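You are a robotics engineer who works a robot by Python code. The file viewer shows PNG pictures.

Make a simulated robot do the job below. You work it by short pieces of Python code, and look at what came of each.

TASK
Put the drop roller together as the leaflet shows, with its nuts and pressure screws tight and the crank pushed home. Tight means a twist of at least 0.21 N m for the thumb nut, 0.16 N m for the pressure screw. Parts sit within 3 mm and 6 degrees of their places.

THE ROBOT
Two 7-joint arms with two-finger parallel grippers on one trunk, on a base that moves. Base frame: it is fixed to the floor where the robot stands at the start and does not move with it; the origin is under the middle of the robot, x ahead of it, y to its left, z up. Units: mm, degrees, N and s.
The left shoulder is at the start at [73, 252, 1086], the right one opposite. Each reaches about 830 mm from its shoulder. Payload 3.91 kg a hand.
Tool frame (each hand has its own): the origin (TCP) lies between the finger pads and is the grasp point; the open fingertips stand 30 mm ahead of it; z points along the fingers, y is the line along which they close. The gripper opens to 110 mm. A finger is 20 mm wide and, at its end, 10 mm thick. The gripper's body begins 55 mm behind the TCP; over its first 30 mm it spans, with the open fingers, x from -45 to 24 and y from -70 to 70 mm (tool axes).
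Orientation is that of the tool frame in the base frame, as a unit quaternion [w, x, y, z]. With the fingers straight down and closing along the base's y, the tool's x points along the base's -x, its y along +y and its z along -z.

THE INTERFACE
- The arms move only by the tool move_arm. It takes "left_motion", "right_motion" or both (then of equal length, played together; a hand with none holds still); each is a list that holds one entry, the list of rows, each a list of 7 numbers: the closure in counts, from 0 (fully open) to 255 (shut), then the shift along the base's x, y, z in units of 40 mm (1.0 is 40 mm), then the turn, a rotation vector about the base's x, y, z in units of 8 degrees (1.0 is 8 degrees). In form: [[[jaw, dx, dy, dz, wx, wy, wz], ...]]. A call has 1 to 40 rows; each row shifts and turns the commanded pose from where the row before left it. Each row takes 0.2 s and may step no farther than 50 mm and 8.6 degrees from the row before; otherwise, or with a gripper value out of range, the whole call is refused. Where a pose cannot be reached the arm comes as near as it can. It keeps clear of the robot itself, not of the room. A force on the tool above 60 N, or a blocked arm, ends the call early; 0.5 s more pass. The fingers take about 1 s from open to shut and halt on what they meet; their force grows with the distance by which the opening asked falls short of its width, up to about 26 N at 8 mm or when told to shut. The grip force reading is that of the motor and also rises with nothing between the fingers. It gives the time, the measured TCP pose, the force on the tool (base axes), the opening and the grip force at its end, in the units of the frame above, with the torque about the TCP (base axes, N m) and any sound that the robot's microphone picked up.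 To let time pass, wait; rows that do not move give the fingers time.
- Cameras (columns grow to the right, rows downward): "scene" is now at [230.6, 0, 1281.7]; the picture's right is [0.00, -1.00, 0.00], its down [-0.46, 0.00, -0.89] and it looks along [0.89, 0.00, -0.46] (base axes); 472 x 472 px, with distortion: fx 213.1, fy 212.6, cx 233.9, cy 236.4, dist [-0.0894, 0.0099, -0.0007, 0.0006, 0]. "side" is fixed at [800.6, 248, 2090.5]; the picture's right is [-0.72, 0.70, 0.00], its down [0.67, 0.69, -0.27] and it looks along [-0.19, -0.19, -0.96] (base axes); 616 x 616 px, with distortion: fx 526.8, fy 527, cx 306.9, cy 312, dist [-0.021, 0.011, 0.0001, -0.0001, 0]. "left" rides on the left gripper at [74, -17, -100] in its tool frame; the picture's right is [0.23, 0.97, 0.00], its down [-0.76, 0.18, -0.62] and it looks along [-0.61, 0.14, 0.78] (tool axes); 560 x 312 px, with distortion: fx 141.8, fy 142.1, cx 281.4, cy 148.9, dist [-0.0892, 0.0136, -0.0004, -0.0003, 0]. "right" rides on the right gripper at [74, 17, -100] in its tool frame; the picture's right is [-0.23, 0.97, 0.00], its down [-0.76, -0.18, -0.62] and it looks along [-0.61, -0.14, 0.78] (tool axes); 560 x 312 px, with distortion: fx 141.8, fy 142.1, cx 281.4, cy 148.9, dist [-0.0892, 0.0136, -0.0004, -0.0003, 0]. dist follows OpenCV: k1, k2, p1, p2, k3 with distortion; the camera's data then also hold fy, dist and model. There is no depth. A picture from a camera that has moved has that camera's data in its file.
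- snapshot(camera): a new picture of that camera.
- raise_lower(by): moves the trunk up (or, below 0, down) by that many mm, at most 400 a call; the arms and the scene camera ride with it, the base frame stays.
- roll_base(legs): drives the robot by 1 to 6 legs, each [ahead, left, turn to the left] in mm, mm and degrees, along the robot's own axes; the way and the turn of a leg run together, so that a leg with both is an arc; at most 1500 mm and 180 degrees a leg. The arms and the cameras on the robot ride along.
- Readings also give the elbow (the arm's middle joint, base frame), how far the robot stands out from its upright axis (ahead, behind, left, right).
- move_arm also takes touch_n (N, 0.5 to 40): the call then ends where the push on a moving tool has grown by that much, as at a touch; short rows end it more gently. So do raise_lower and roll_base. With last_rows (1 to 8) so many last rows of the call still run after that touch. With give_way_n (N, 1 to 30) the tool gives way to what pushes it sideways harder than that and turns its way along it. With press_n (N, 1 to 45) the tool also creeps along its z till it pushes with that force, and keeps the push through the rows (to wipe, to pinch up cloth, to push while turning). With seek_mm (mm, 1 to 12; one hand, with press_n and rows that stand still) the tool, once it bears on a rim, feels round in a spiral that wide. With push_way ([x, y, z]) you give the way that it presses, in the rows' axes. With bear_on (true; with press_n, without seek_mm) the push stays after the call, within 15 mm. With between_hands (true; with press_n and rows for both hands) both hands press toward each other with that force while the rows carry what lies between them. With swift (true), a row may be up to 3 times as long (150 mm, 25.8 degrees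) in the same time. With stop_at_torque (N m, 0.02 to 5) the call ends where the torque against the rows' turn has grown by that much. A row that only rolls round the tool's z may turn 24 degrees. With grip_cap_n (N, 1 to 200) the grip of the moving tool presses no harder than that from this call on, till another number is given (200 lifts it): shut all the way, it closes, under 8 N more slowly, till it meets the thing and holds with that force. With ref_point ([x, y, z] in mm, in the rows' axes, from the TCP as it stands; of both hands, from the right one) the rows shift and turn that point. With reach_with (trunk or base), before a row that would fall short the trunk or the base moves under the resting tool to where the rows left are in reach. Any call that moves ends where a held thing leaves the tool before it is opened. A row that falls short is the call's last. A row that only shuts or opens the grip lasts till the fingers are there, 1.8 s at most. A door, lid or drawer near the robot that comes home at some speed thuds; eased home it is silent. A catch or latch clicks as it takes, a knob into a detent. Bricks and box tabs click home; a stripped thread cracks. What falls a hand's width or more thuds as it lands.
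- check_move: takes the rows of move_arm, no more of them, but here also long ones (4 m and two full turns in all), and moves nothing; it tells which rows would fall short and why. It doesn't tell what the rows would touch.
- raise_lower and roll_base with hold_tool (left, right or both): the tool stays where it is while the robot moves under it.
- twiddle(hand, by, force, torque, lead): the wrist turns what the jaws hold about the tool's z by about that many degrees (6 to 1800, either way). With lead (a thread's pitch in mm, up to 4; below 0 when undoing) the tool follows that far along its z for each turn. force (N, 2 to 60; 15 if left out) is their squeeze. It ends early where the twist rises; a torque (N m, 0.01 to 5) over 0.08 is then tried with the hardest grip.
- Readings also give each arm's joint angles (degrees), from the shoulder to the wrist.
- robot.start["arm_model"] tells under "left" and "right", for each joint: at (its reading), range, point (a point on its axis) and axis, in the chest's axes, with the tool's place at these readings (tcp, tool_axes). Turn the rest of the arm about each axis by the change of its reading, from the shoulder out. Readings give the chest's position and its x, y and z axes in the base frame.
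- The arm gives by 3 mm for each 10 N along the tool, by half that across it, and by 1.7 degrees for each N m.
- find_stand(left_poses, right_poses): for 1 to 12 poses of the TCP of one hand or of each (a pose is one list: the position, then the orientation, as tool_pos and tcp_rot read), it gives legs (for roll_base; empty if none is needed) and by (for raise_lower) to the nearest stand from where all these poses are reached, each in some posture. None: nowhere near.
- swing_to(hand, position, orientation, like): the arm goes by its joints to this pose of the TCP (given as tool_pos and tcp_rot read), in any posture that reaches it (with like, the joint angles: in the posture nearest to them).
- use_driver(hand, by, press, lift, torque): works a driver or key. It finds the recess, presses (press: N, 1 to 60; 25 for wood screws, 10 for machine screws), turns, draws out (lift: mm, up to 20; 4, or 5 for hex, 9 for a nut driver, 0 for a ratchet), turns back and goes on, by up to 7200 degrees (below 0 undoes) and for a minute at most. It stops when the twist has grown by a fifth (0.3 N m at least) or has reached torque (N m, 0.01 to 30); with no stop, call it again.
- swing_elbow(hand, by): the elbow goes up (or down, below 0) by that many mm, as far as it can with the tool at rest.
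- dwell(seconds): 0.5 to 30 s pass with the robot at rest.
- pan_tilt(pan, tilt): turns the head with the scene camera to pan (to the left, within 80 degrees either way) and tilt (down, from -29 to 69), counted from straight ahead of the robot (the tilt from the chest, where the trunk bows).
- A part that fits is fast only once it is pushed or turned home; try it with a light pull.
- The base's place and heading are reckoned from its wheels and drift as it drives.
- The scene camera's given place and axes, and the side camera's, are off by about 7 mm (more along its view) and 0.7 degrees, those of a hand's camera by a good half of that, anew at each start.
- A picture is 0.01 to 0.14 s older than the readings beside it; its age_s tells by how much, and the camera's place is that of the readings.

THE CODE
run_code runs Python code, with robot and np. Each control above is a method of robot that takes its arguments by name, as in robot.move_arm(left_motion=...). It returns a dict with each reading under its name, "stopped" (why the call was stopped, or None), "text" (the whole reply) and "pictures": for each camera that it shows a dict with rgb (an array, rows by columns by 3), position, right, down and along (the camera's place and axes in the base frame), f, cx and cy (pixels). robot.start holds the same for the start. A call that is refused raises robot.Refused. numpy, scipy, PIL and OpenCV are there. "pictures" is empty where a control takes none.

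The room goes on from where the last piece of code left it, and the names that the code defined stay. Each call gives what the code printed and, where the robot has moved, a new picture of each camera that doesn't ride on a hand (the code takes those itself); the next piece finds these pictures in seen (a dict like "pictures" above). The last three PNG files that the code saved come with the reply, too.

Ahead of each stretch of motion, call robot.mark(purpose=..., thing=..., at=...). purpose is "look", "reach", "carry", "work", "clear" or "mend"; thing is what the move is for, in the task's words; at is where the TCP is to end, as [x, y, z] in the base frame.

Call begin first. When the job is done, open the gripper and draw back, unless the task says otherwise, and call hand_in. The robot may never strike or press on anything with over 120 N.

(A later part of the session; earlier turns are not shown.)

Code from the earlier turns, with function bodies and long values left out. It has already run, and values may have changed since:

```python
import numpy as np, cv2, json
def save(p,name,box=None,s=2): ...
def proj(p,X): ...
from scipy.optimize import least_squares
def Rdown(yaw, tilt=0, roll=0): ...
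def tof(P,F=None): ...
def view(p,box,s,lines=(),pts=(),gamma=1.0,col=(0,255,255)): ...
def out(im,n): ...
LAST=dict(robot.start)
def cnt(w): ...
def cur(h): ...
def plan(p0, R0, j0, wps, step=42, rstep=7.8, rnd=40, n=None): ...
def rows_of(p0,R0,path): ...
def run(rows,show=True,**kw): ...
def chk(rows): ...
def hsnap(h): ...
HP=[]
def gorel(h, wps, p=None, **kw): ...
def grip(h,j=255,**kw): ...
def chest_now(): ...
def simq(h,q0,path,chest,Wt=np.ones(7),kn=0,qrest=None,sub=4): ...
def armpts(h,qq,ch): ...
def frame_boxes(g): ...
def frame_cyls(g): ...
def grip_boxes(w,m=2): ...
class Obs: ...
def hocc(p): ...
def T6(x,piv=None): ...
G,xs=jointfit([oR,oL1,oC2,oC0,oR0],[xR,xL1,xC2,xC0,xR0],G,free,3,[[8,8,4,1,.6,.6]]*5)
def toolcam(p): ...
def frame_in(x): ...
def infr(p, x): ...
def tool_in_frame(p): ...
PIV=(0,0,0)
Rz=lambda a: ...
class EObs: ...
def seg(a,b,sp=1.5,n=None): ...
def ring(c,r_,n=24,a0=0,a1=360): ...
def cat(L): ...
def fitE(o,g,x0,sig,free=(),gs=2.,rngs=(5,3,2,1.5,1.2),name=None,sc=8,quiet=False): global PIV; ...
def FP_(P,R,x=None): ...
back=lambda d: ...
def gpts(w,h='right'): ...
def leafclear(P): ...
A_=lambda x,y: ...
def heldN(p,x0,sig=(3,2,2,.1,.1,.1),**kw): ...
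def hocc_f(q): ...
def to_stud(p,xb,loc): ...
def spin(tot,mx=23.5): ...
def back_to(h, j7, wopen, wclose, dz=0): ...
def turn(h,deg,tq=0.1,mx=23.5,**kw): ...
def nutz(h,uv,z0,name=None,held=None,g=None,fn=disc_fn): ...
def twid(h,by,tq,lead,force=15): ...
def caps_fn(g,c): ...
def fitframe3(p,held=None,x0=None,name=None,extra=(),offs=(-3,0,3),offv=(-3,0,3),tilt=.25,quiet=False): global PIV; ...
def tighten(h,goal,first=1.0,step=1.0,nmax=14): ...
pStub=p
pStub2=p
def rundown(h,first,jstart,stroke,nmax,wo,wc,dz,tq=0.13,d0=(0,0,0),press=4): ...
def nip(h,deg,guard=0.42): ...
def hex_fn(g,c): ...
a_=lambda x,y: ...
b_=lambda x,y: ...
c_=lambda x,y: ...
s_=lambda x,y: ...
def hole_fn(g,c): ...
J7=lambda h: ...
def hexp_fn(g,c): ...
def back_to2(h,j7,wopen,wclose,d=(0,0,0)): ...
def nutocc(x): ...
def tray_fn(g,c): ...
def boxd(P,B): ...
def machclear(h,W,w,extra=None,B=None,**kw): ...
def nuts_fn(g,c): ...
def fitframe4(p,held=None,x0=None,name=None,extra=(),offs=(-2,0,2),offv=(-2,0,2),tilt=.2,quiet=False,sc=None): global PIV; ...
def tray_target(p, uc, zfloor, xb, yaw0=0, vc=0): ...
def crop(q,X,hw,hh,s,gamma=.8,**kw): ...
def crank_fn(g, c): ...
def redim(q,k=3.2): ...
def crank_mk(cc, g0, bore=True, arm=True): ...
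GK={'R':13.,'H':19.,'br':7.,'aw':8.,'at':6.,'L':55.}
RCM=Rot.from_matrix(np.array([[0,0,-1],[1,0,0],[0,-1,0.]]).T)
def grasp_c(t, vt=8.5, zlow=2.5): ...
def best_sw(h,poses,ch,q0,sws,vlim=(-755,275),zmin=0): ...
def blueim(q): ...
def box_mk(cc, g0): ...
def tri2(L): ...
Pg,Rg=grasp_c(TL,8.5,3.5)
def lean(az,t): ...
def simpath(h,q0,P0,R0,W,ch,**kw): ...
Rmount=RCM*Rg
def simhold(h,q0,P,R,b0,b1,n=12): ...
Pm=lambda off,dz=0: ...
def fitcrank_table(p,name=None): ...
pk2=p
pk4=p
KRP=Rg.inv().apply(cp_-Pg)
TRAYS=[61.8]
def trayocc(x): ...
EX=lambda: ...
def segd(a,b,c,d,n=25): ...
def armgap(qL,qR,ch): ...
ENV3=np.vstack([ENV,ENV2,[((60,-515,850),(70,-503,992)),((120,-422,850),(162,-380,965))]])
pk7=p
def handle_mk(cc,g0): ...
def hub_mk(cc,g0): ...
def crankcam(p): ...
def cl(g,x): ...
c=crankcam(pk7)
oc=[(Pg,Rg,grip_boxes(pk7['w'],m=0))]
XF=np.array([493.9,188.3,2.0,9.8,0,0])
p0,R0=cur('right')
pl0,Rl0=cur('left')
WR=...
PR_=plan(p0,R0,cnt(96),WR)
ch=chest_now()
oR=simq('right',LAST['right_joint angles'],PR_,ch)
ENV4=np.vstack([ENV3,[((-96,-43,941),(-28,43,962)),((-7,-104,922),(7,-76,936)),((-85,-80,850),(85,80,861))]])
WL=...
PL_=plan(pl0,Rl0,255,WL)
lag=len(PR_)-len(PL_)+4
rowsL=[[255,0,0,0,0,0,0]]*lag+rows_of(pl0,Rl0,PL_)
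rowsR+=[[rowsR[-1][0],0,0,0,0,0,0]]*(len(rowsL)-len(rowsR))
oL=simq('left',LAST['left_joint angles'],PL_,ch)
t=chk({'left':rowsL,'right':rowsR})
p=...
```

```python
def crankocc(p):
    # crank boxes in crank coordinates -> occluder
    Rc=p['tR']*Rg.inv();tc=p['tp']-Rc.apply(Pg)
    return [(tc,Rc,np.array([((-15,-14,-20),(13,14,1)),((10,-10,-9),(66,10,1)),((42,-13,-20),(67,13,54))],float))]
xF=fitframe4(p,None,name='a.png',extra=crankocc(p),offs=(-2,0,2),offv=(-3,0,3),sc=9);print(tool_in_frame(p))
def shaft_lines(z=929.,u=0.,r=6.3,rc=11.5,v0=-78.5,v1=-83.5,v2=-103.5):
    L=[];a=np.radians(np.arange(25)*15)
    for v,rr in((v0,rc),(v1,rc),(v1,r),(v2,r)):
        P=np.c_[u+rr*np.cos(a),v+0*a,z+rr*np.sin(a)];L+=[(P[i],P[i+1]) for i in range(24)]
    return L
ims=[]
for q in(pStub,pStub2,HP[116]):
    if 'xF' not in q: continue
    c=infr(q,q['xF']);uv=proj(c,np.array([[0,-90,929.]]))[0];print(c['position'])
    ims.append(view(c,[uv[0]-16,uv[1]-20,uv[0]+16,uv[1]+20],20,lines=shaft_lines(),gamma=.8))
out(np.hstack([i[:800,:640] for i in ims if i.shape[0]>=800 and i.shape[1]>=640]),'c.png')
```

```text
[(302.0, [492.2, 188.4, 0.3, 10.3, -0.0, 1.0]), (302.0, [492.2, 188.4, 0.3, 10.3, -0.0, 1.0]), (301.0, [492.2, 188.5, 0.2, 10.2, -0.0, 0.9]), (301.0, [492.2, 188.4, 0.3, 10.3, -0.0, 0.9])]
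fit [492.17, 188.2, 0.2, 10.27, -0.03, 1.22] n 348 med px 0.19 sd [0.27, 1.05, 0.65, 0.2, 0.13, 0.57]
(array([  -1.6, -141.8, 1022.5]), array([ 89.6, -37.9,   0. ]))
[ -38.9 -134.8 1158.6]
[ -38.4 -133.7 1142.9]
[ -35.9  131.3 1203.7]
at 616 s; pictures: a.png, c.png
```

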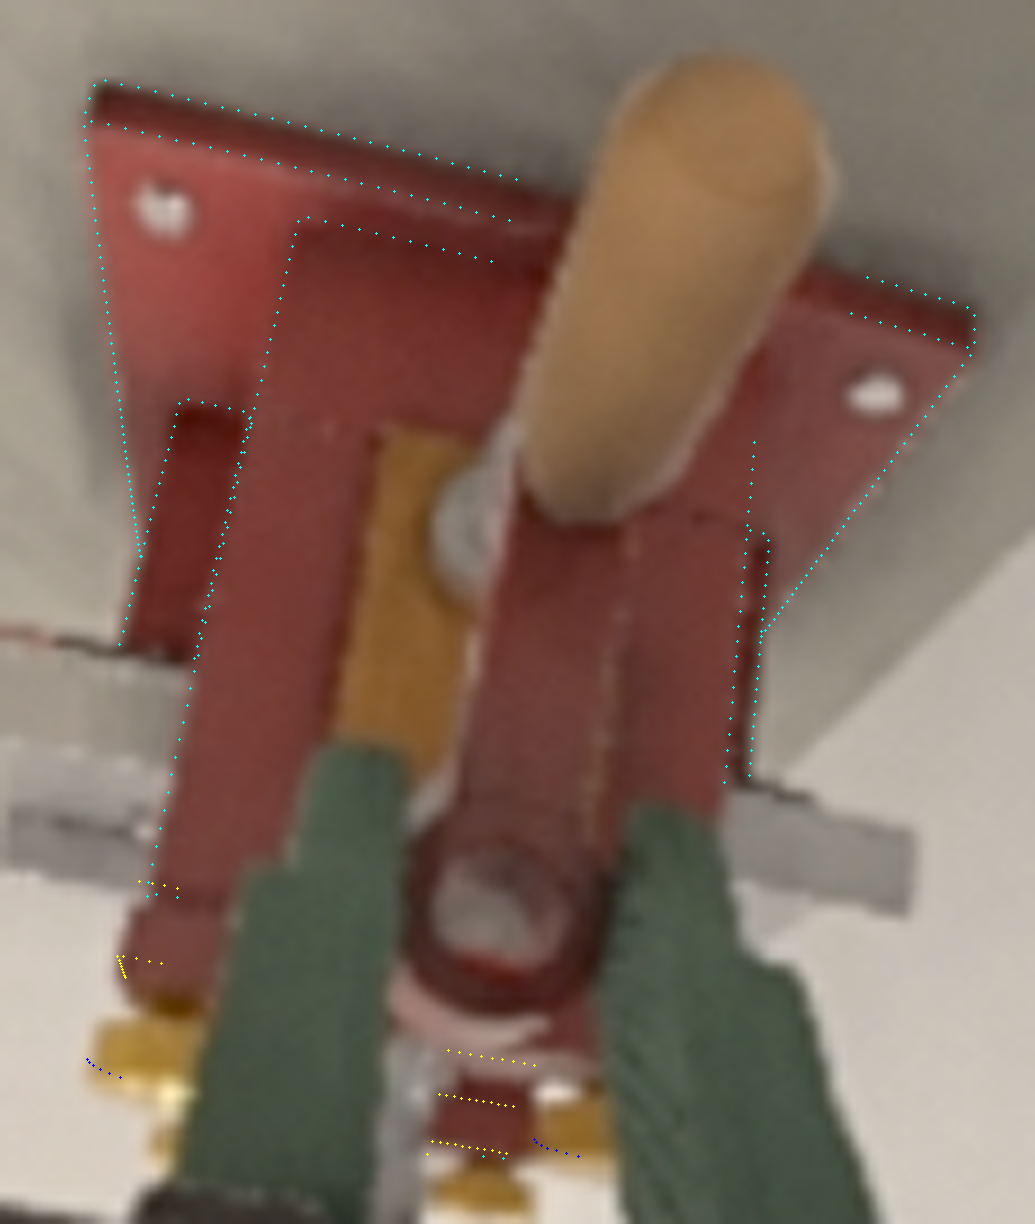

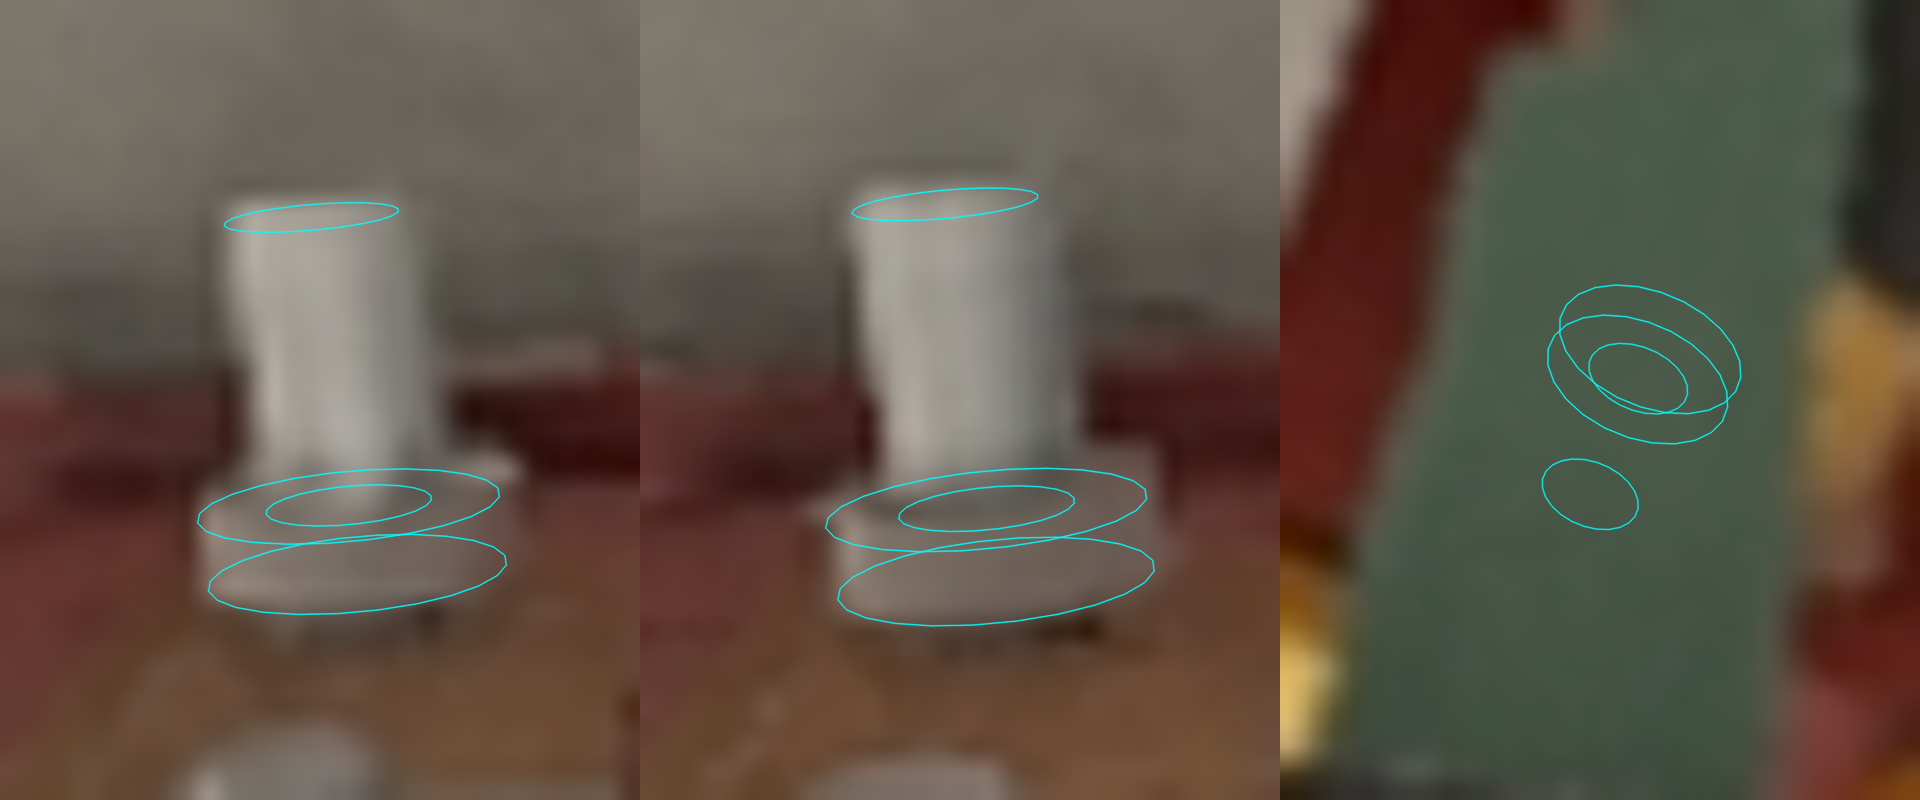

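```python
def ringy(c,r_,n,a0=0,a1=360):
    a=np.radians(a0+(a1-a0)*(np.arange(n)+.5)/n);return np.array(c,float)+r_*np.c_[np.cos(a),0*a,np.sin(a)],np.c_[-np.sin(a),0*a,np.cos(a)]
def fitlevel(p,extra,x0,name=None,sc=9):
    global PIV;PIV=(0,0,980)
    oc0=hocc(p)+list(extra);oc=oc0+nutocc(XF)
    O=[Obs(p,frame_boxes,frame_cyls,oc+EX())];y=np.array(x0[:4],float);y0=y.copy();X=lambda y:np.r_[y,0,0]
    for rg_ in(3,2,1.5,1.2):
        for o in O: o.match(G,*T6(X(y)),rg_)
        f=lambda y:np.r_[np.concatenate([o.res(G,*T6(X(y))) for o in O]),2*(y-y0)/[4,4,2,.5]]
        s_=least_squares(f,y,loss='cauchy',f_scale=max(1,rg_/1.2));y=s_.x
    print('level fit',y.round(2),'med',round(float(np.median(np.abs(f(y)[:-4])))*.3,2),np.round(2*np.sqrt(np.diag(np.linalg.inv(s_.jac.T@s_.jac))),2))
    if name: out(O[0].draw(G,*T6(X(y)),sc=sc),name)
    p['xF']=X(y);return X(y)
xF=fitlevel(p,crankocc(p),XF,name='a.png');print(tool_in_frame(p))
c=infr(p,xF);uv=proj(c,np.array([[0,-90,929.]]))[0];print(c['position'])
SH=dict(r=7.1,rc=12.2,v0=-78.5,v1=-84.7,v2=-104.3)
out(np.hstack([view(c,[uv[0]-22,uv[1]-22,uv[0]+18,uv[1]+22],22,lines=shaft_lines(**SH) if k else (),gamma=.8) for k in(0,1)]),'b.png')
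out(view(c,[230,30,345,100],12,pts=[(s*G['su'],-G['sv'],G['zs']) for s in(1,-1)],gamma=.8),'c.png')
```

```text
level fit [491.9 190.2  -0.8  10.3] med 0.21 [0.2 0.6 0.7 0.2]
(array([  -1.8, -144.7, 1020.4]), array([ 89.5, -39.1,  -0. ]))
[  17.7 -265.9 1052.3]
at 616 s; pictures: a.png, b.png, c.png
```

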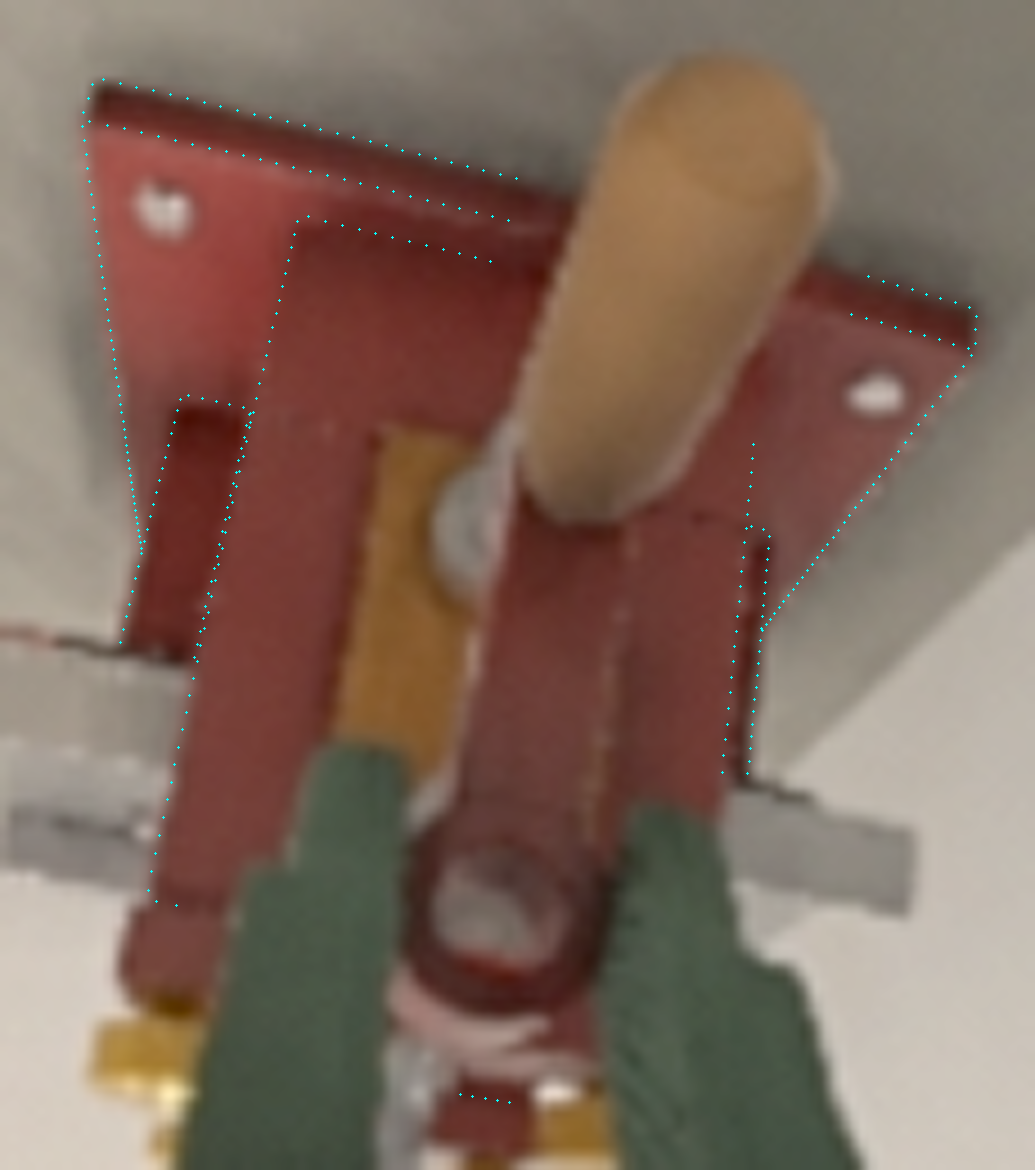

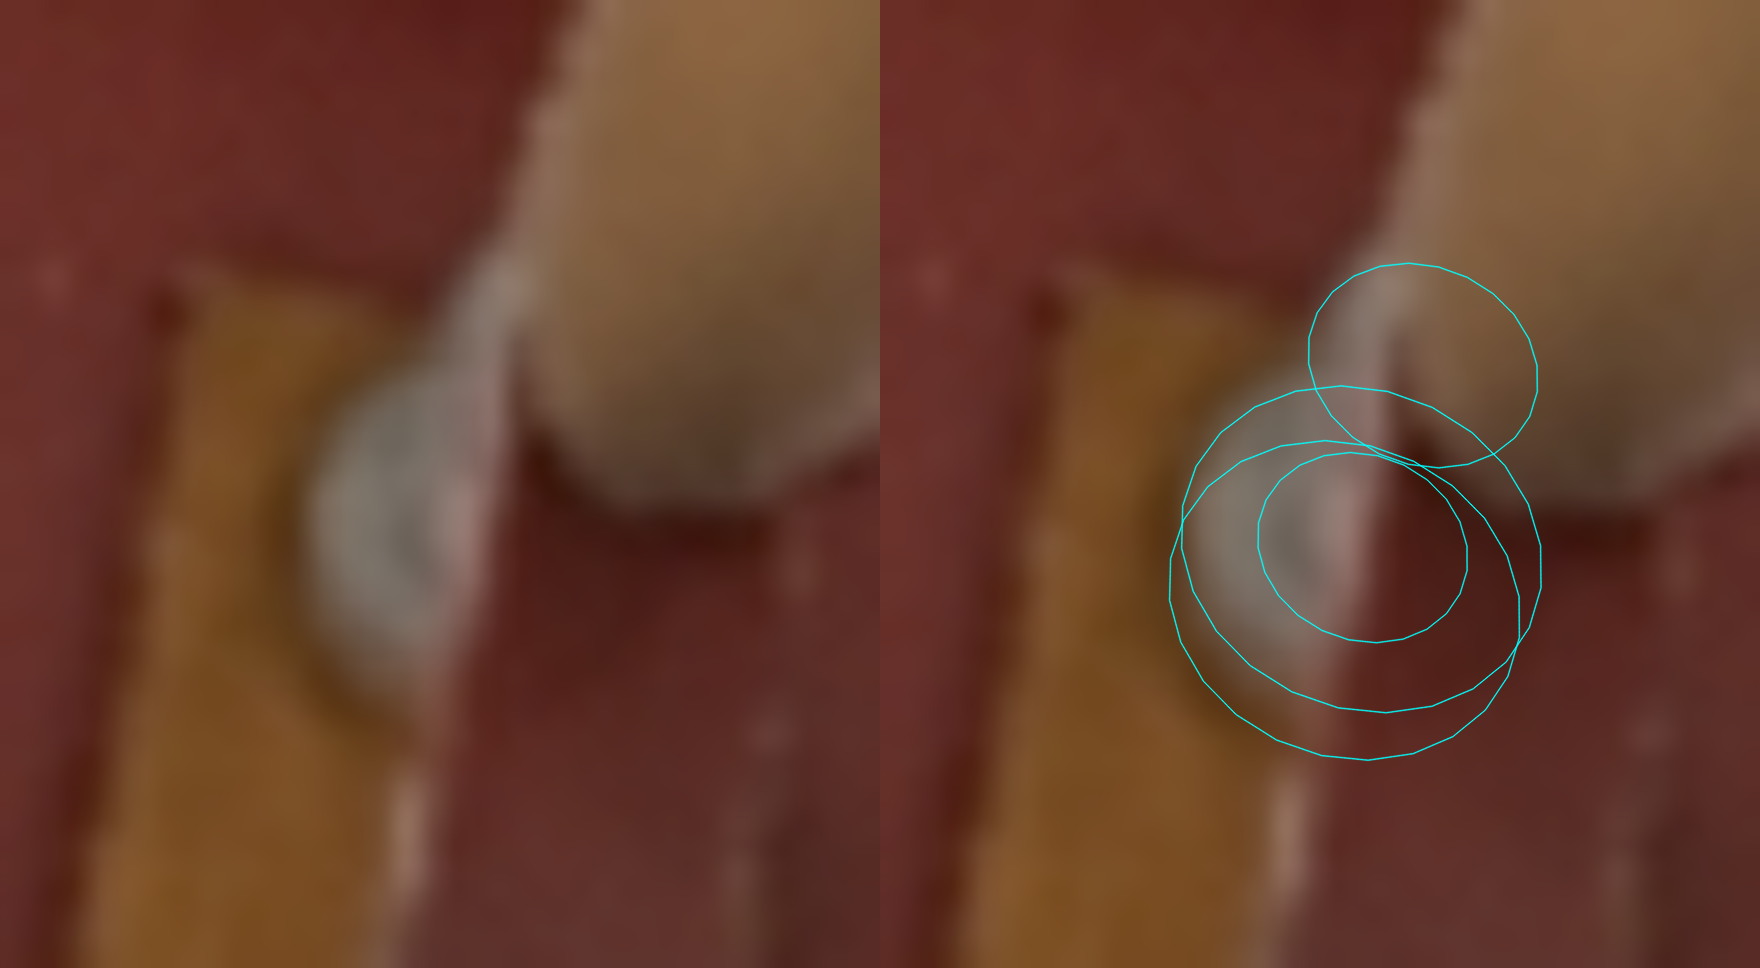

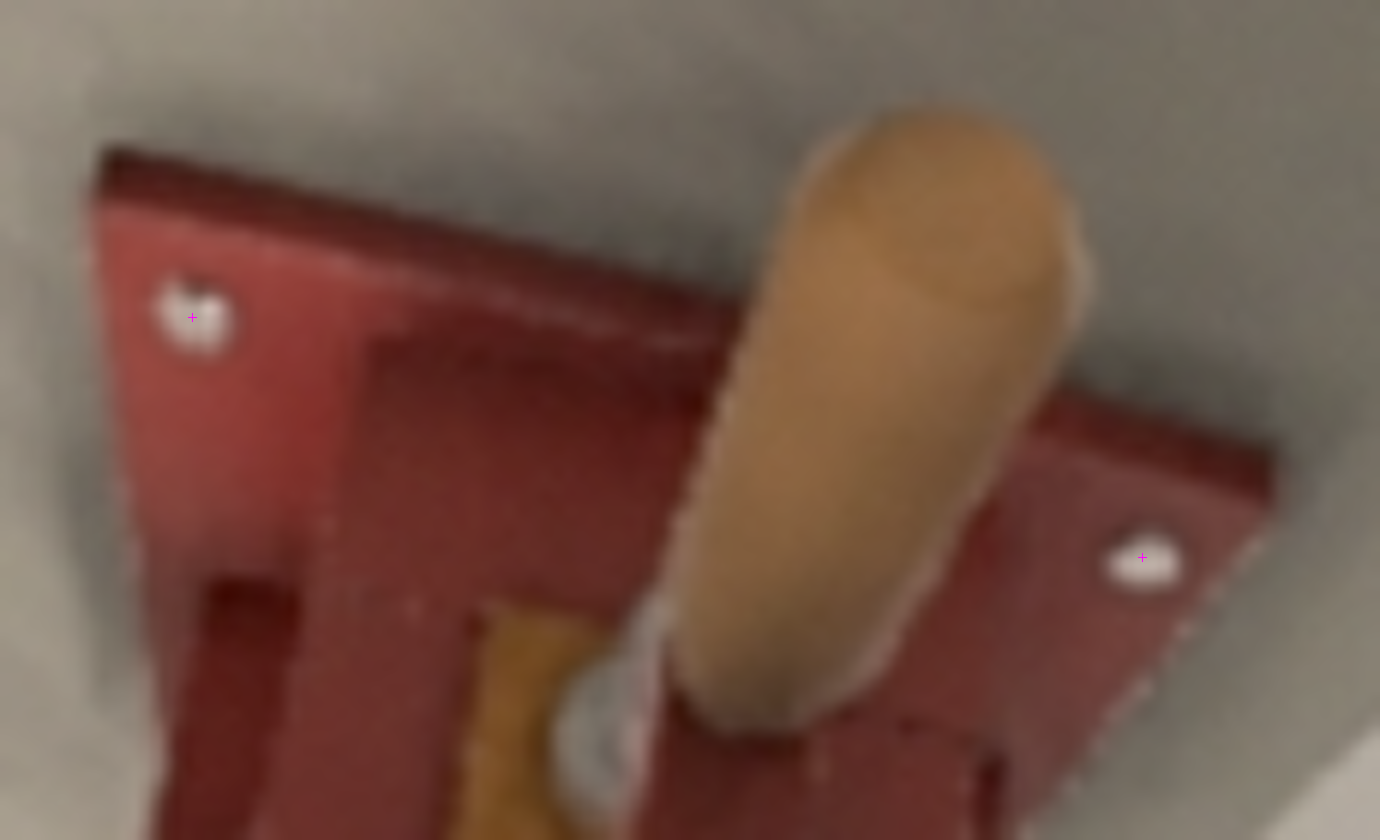

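```python
PgT=Pg-np.array([-1.26,.28,-.5])
def crank_target(p,vouter,u=0,z=927.,Rk=None):
    t,R=frame_in(p['xF']);Rk=RCM if Rk is None else Rk
    return t+R.apply(np.array([u,vouter,z])+Rk.apply(PgT)),R*Rk*Rg
xF[3]=10.0;p['xF']=xF
T=crank_target(p,-130.5,z=927.3);print(T[0]-p['tp'])
Tm=(T[0]+[0,0,35],(T[1]))
print(machclear('left',[Tm,T],25,KRP,B=ENV4).round().min(0))
r=gorel('left',[Tm,T],p,step=22,mv=dict(touch_n=6))
p=hsnap('left');pk9=p;save(p,'b.png',None,2)
xF=fitlevel(p,crankocc(p),[492.5,189.5,0.3,10.],name='a.png',sc=7);print(tool_in_frame(p))
c=infr(p,xF);uv=proj(c,np.array([[0,-90,927.]]))[0];print(c['position'])
out(np.hstack([view(c,[uv[0]-24,uv[1]-26,uv[0]+24,uv[1]+22],19,lines=shaft_lines(z=927,**SH) if k else (),gamma=.7) for k in(0,1)]),'c.png')
```

```text
[  0.5   1.5 -81. ]
[ 34. 158.  41. 158.  60.  83.  82. 345. 162.  69.   8.  26.  23. 313. 322. 453. 195. 122.  68.   6.  30.]
t 620.2 stopped: None
  left pos [518.7  49.3 940.1] uvz [   0.8 -141.2  940.1] yaw,roll,tilt [100.1   0.2  42.5] F [0.1, 0.0, -1.0] T [0.0, -0.04, -0.02] w 24.2 26.2
    q [106.4, -13.8, -125.3, 85.1, -86.9, 96.5, -7.9] elbow uvz [ -71.   -25.6 1251.7]
   {"left joints allow a turn about the tool's z of": [160.0, -180.0], 'stops so far': 1}
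level fit [491.7 189.3  -0.1  10.3] med 0.22 [0.2 0.7 0.4 0.2]
(array([  -0.1, -143.1,  939.6]), array([ 89.7, -42.6,   0. ]))
[  19.7 -265.9  964.1]
at 620 s; pictures: scene, side, b.png, a.png, c.png
```

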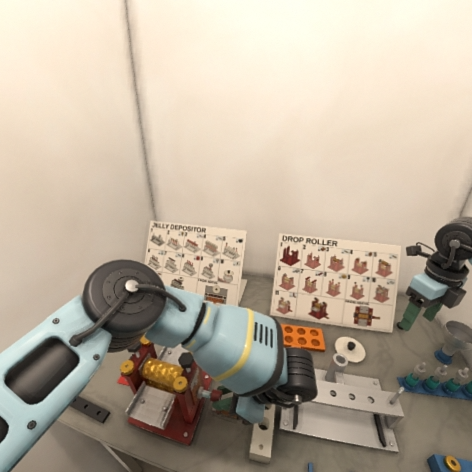

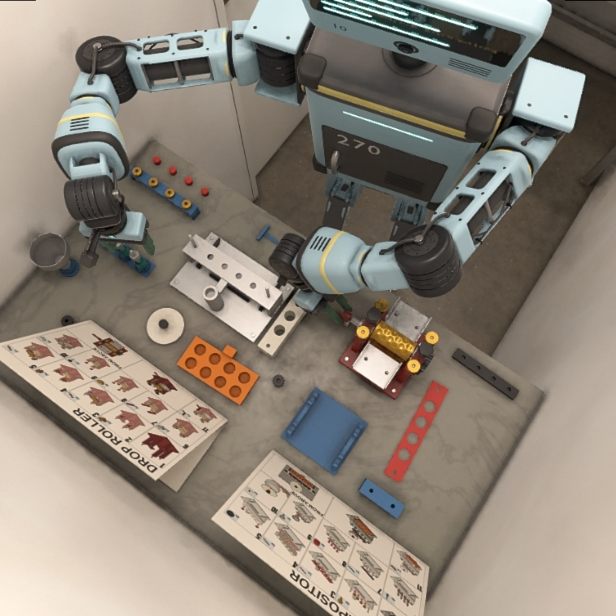

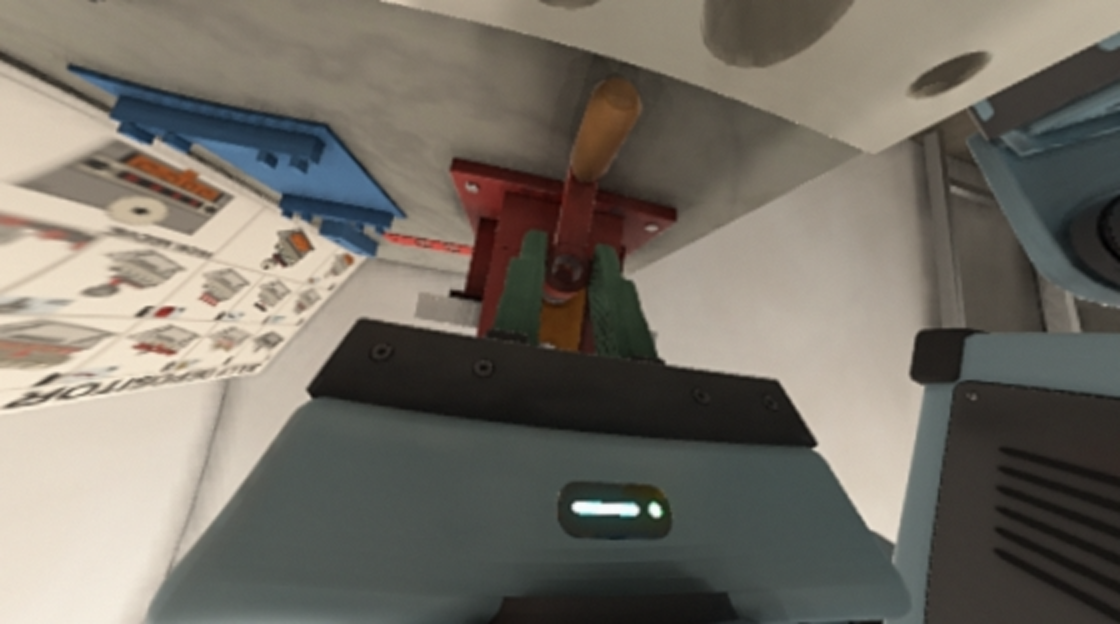

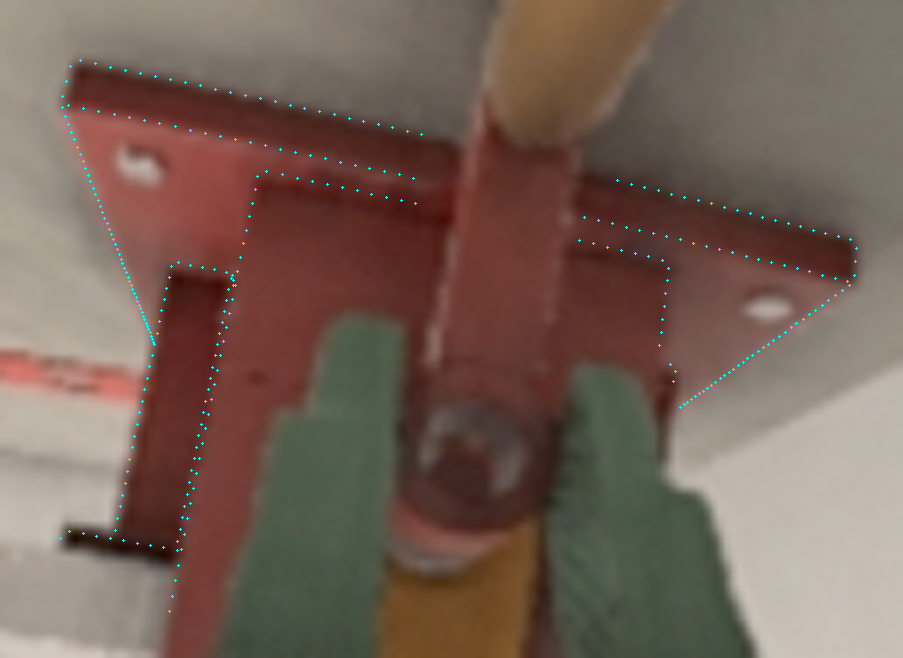

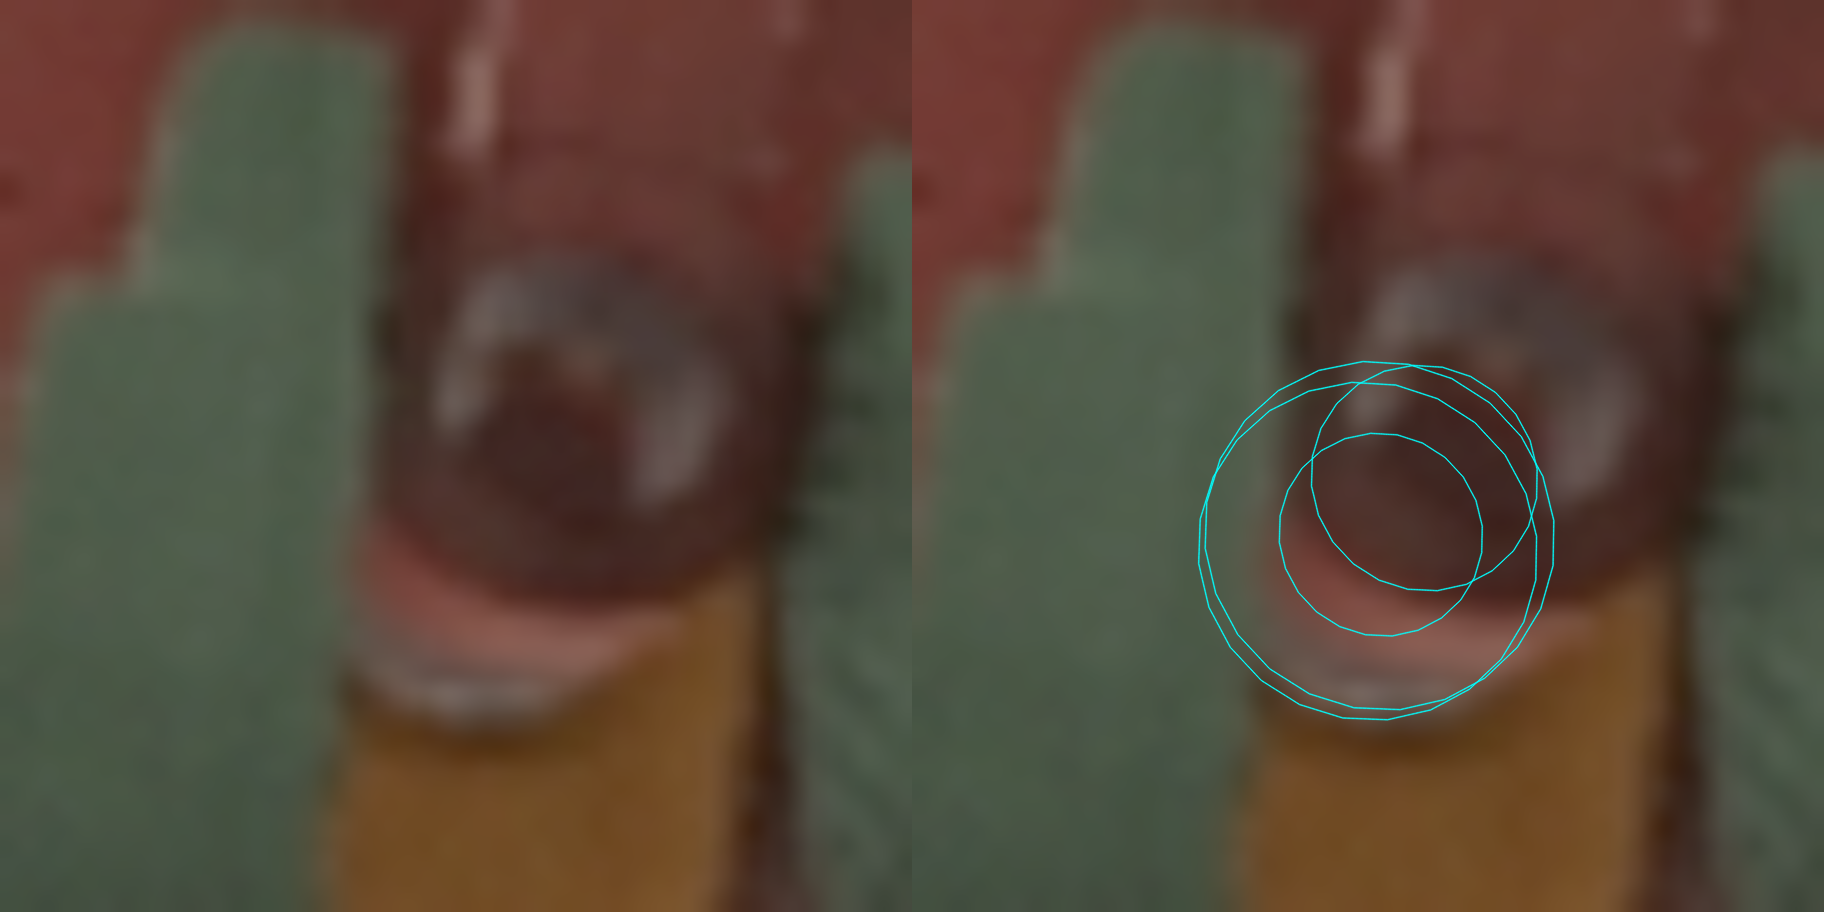

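```python
xF[3]=10.05;p['xF']=xF
EV=Rz(10.05).apply([0,1,0])
T=crank_target(p,-127.5,z=927.3);d=T[0]-p['tp'];w=np.degrees((T[1]*p['tR'].inv()).as_rotvec());print(d,w)
robot.mark(purpose='work',thing='crank',at=(cur('left')[0]+27*EV).round().tolist())
rows=[[255,*(d/40),*(w/8)]]+[[255,*(2.5*EV/40),0,0,0]]*11
Pstart=cur('left')[0]
r=run({'left':rows},touch_n=8)
p=hsnap('left');pk10=p
xF=fitlevel(p,crankocc(p),[492.,189.5,0.,10.1],name='a.png',sc=6);print(tool_in_frame(p));print((cur('left')[0]-Pstart)@EV)
out(np.hstack([view(q,(240,20,340,180),6,gamma=.7) for q in(pk9,pk10)]),'b.png')
```

```text
[-1.2  2.7 -0.1] [0.4 0.1 0.1]
t 623.3 stopped: stopped in row 12 (left hand): the force on the tool changed by as much as was asked; the commanded pose now lies on the row's line, as far along as the tool got
  left pos [512.6  74.1 939.7] uvz [  -1.  -115.7  939.7] yaw,roll,tilt [100.2  -0.1  42.9] F [1.1, -0.4, -4.1] T [-0.03, 0.0, -0.01] w 24.2 26.1
    q [107.5, -10.3, -126.3, 89.1, -88.2, 95.4, -7.2] elbow uvz [ -68.7   -6.5 1261.9]
   {"left joints allow a turn about the tool's z of": [160.0, -180.0], 'heard': 'snap', 'stops so far': 1, 'stopped in row 12 (left hand)': "the force on the tool changed by as much as was asked; the commanded pose now lies on the row's line, as far along as the tool got"}
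level fit [492.4 189.8   0.   10.2] med 0.23 [0.2 0.5 0.3 0.2]
(array([  -1.1, -116.8,  939. ]), array([ 90. , -42.9,  -0.1]))
25.48396072907143
at 623 s; pictures: scene, side, a.png, b.png
```

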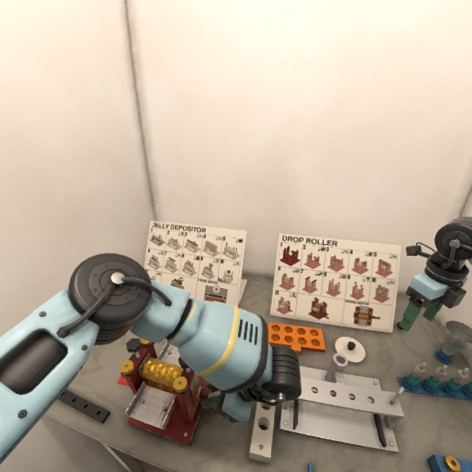

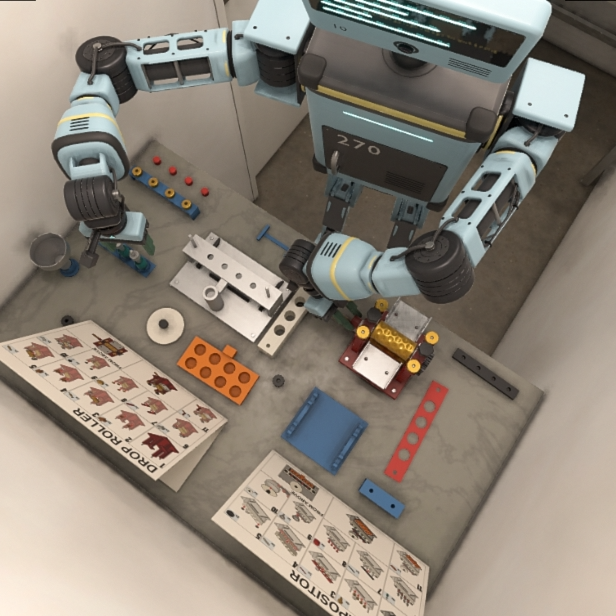

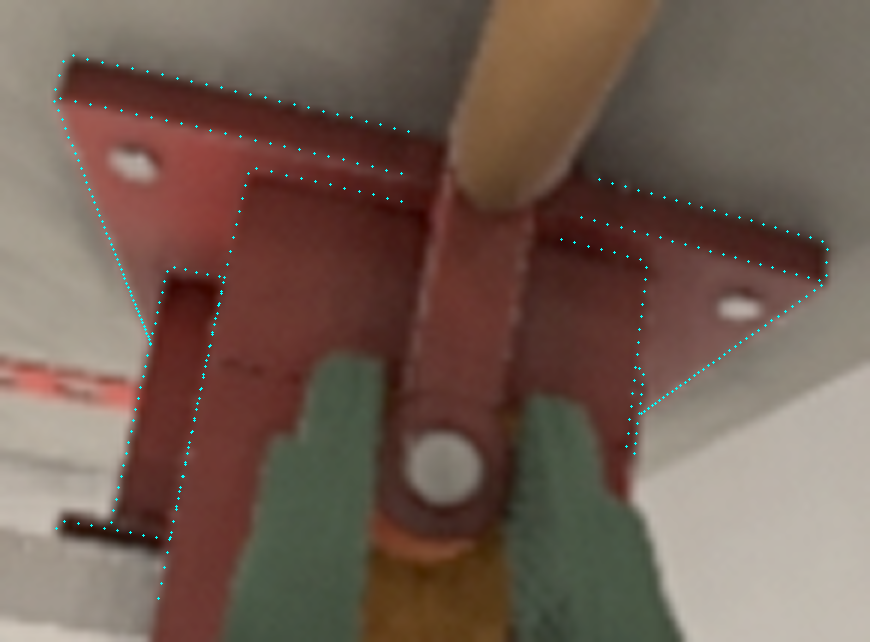

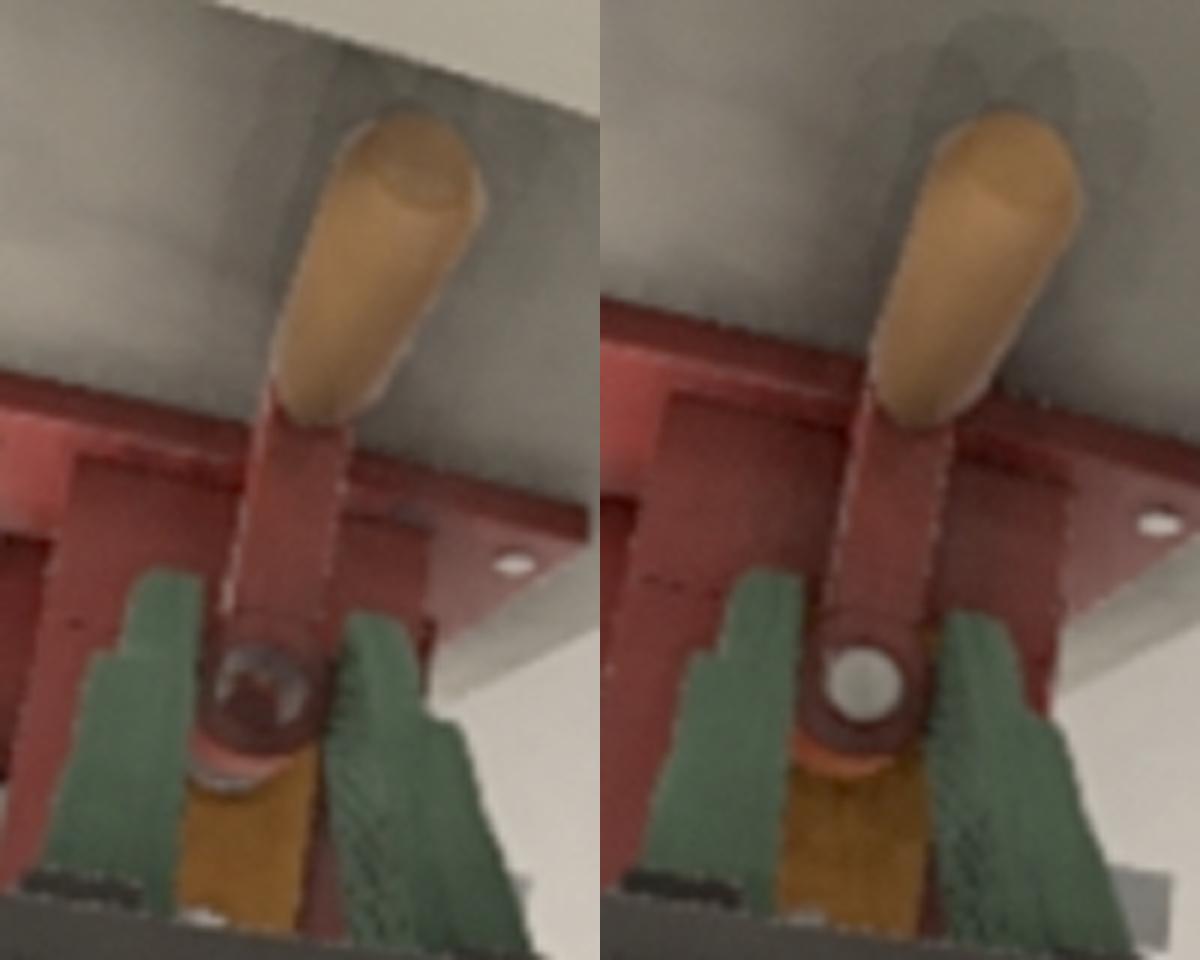

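```python
z=[255,0,0,0,0,0,0]
r=run({'left':[[255,*((1.5*EV+[0,0,-.4])/40),0,0,0],[255,*(1.5*EV/40),0,0,0],z,z]})
print('push along shaft',np.array(r['left_wrist_force'])@EV)
pA=hsnap('left')
r=run({'left':[[255,*(-2.5*EV/40),0,0,0],[255,*(-2.0*EV/40),0,0,0],z,z]})
print('pull along shaft',np.array(r['left_wrist_force'])@EV,r.get('left_mean force'))
p=hsnap('left');pk11=p
xF=fitlevel(p,crankocc(p),[492.,189.5,0.,10.1]);print(tool_in_frame(p))
out(np.hstack([view(q,(250,90,320,160),9,gamma=.7) for q in(pk10,pA,pk11)]),'b.png')
```

```text
t 624.1 stopped: None
  left pos [512.8  74.2 939.7] uvz [  -0.8 -115.7  939.7] yaw,roll,tilt [100.3   0.1  43. ] F [0.8, -7.1, -1.3] T [-0.17, -0.01, 0.07] w 24.2 25.6
    q [107.4, -10.2, -126.3, 88.9, -88.1, 95.4, -7.5] elbow uvz [ -68.7   -6.5 1261.9]
   {'left_mean force': [0.41, -6.47, -2.14], 'right_mean force': [0.32, 0.17, 0.09], "left joints allow a turn about the tool's z of": [160.0, -180.0], 'stops so far': 1}
push along shaft -7.1306624887609935
t 625.0 stopped: None
  left pos [512.9  74.1 939.5] uvz [  -0.7 -115.8  939.5] yaw,roll,tilt [100.2   0.1  43.2] F [-1.5, 1.7, 0.9] T [-0.09, 0.01, 0.07] w 24.2 26.3
    q [107.3, -10.5, -126.4, 88.5, -88.1, 95.8, -7.5] elbow uvz [ -69.    -5.  1260.9]
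   {'left_mean force': [-2.06, 1.15, -0.46], 'right_mean force': [0.01, -0.28, -0.02], "left joints allow a turn about the tool's z of": [160.0, -180.0], 'stops so far': 1}
pull along shaft 1.9356762079086542 [-2.06, 1.15, -0.46]
level fit [493.5 189.3   0.4  10.2] med 0.2 [0.2 0.5 0.3 0.2]
(array([  -1.2, -116.9,  938.9]), array([ 90. , -43.2,  -0.1]))
at 625 s; pictures: scene, side, b.png
```

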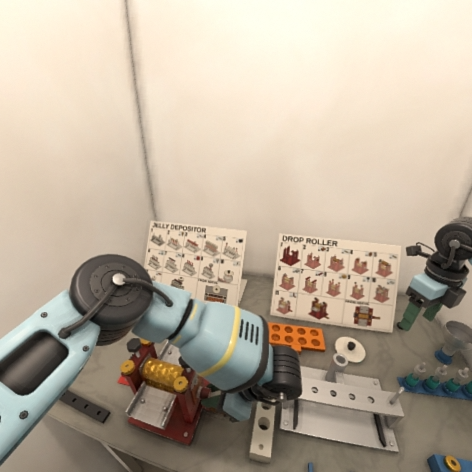

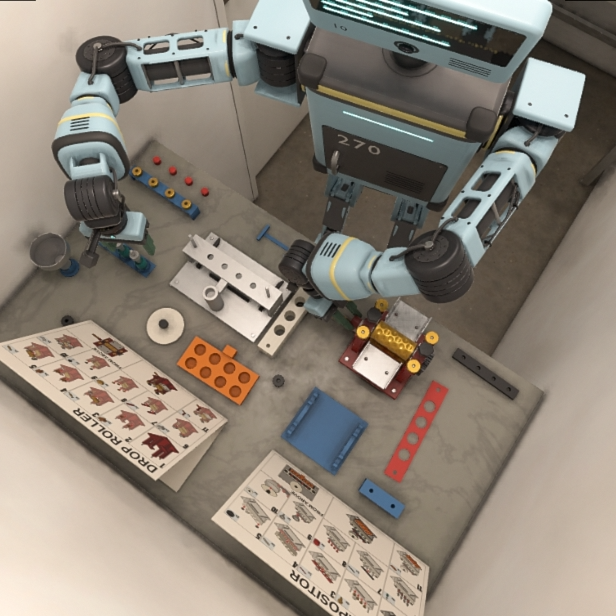

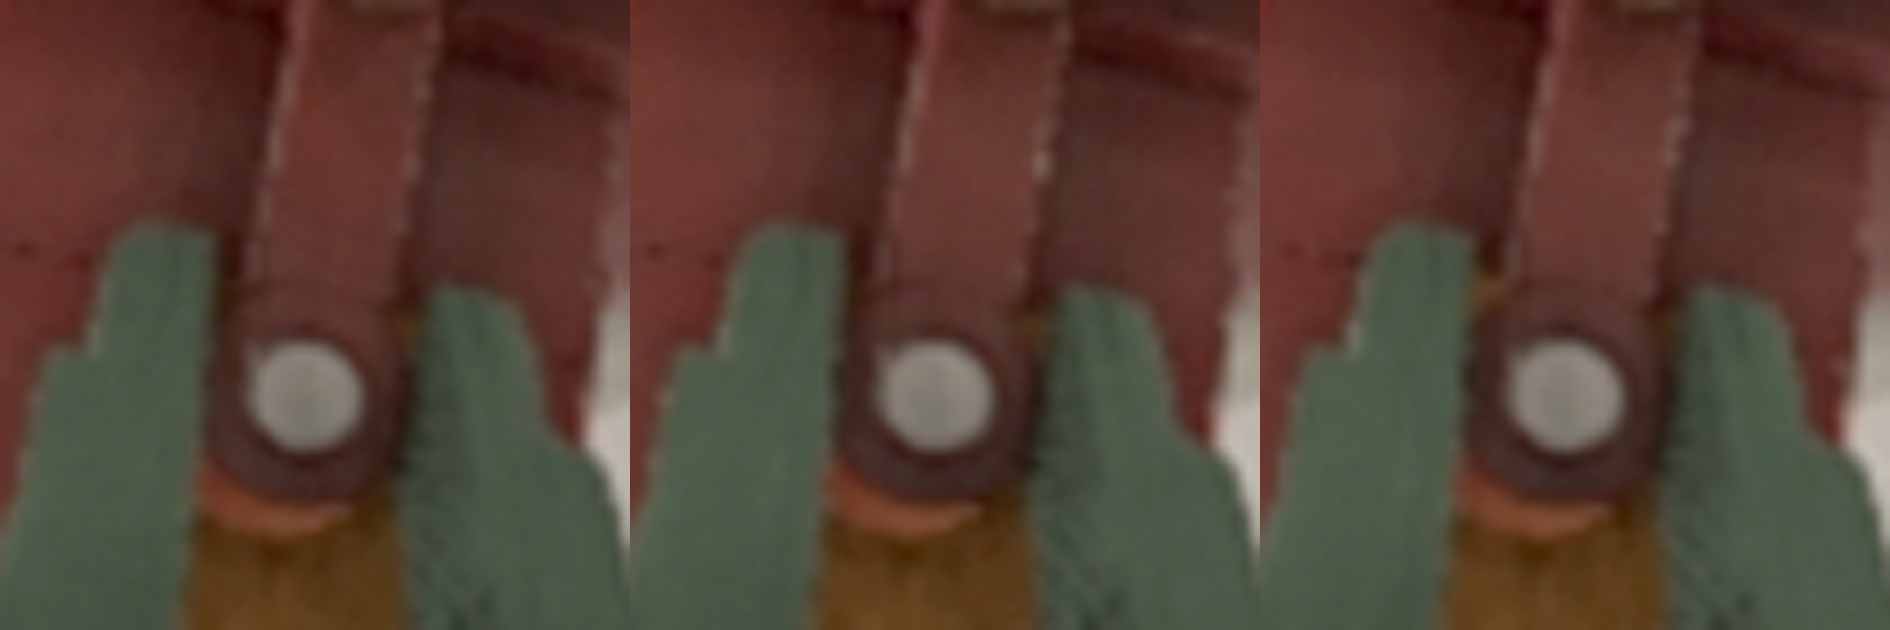

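```python
r=run({'left':[[255,*(-2.0*EV/40),0,0,0],z,z]})
print('pull along shaft',np.array(r['left_wrist_force'])@EV,r.get('left_mean force'))
p=hsnap('left');pk12=p
xF=fitlevel(p,crankocc(p),[492.,189.5,0.,10.1]);print(tool_in_frame(p))
out(np.hstack([view(q,(250,90,320,160),9,gamma=.7) for q in(pk10,pk12)]),'b.png')
```

```text
t 625.7 stopped: None
  left pos [514.3  73.7 939.3] uvz [   0.6 -116.4  939.3] yaw,roll,tilt [100.2   0.   43.4] F [-3.1, 5.0, 1.3] T [-0.05, 0.04, 0.06] w 24.2 26.0
    q [107.2, -10.8, -126.4, 88.2, -87.9, 96.0, -7.5] elbow uvz [ -72.    -6.8 1261. ]
   {'left_mean force': [-2.82, 4.71, 1.11], 'right_mean force': [0.02, 0.11, 0.53], "left joints allow a turn about the tool's z of": [160.0, -180.0], 'stops so far': 1}
pull along shaft 5.464252513925929 [-2.82, 4.71, 1.11]
level fit [492.3 188.6  -0.1  10.1] med 0.25 [0.2 0.5 0.3 0.2]
(array([  -0.5, -117.2,  938.8]), array([ 90. , -43.4,   0.1]))
at 626 s; pictures: scene, side, b.png
```

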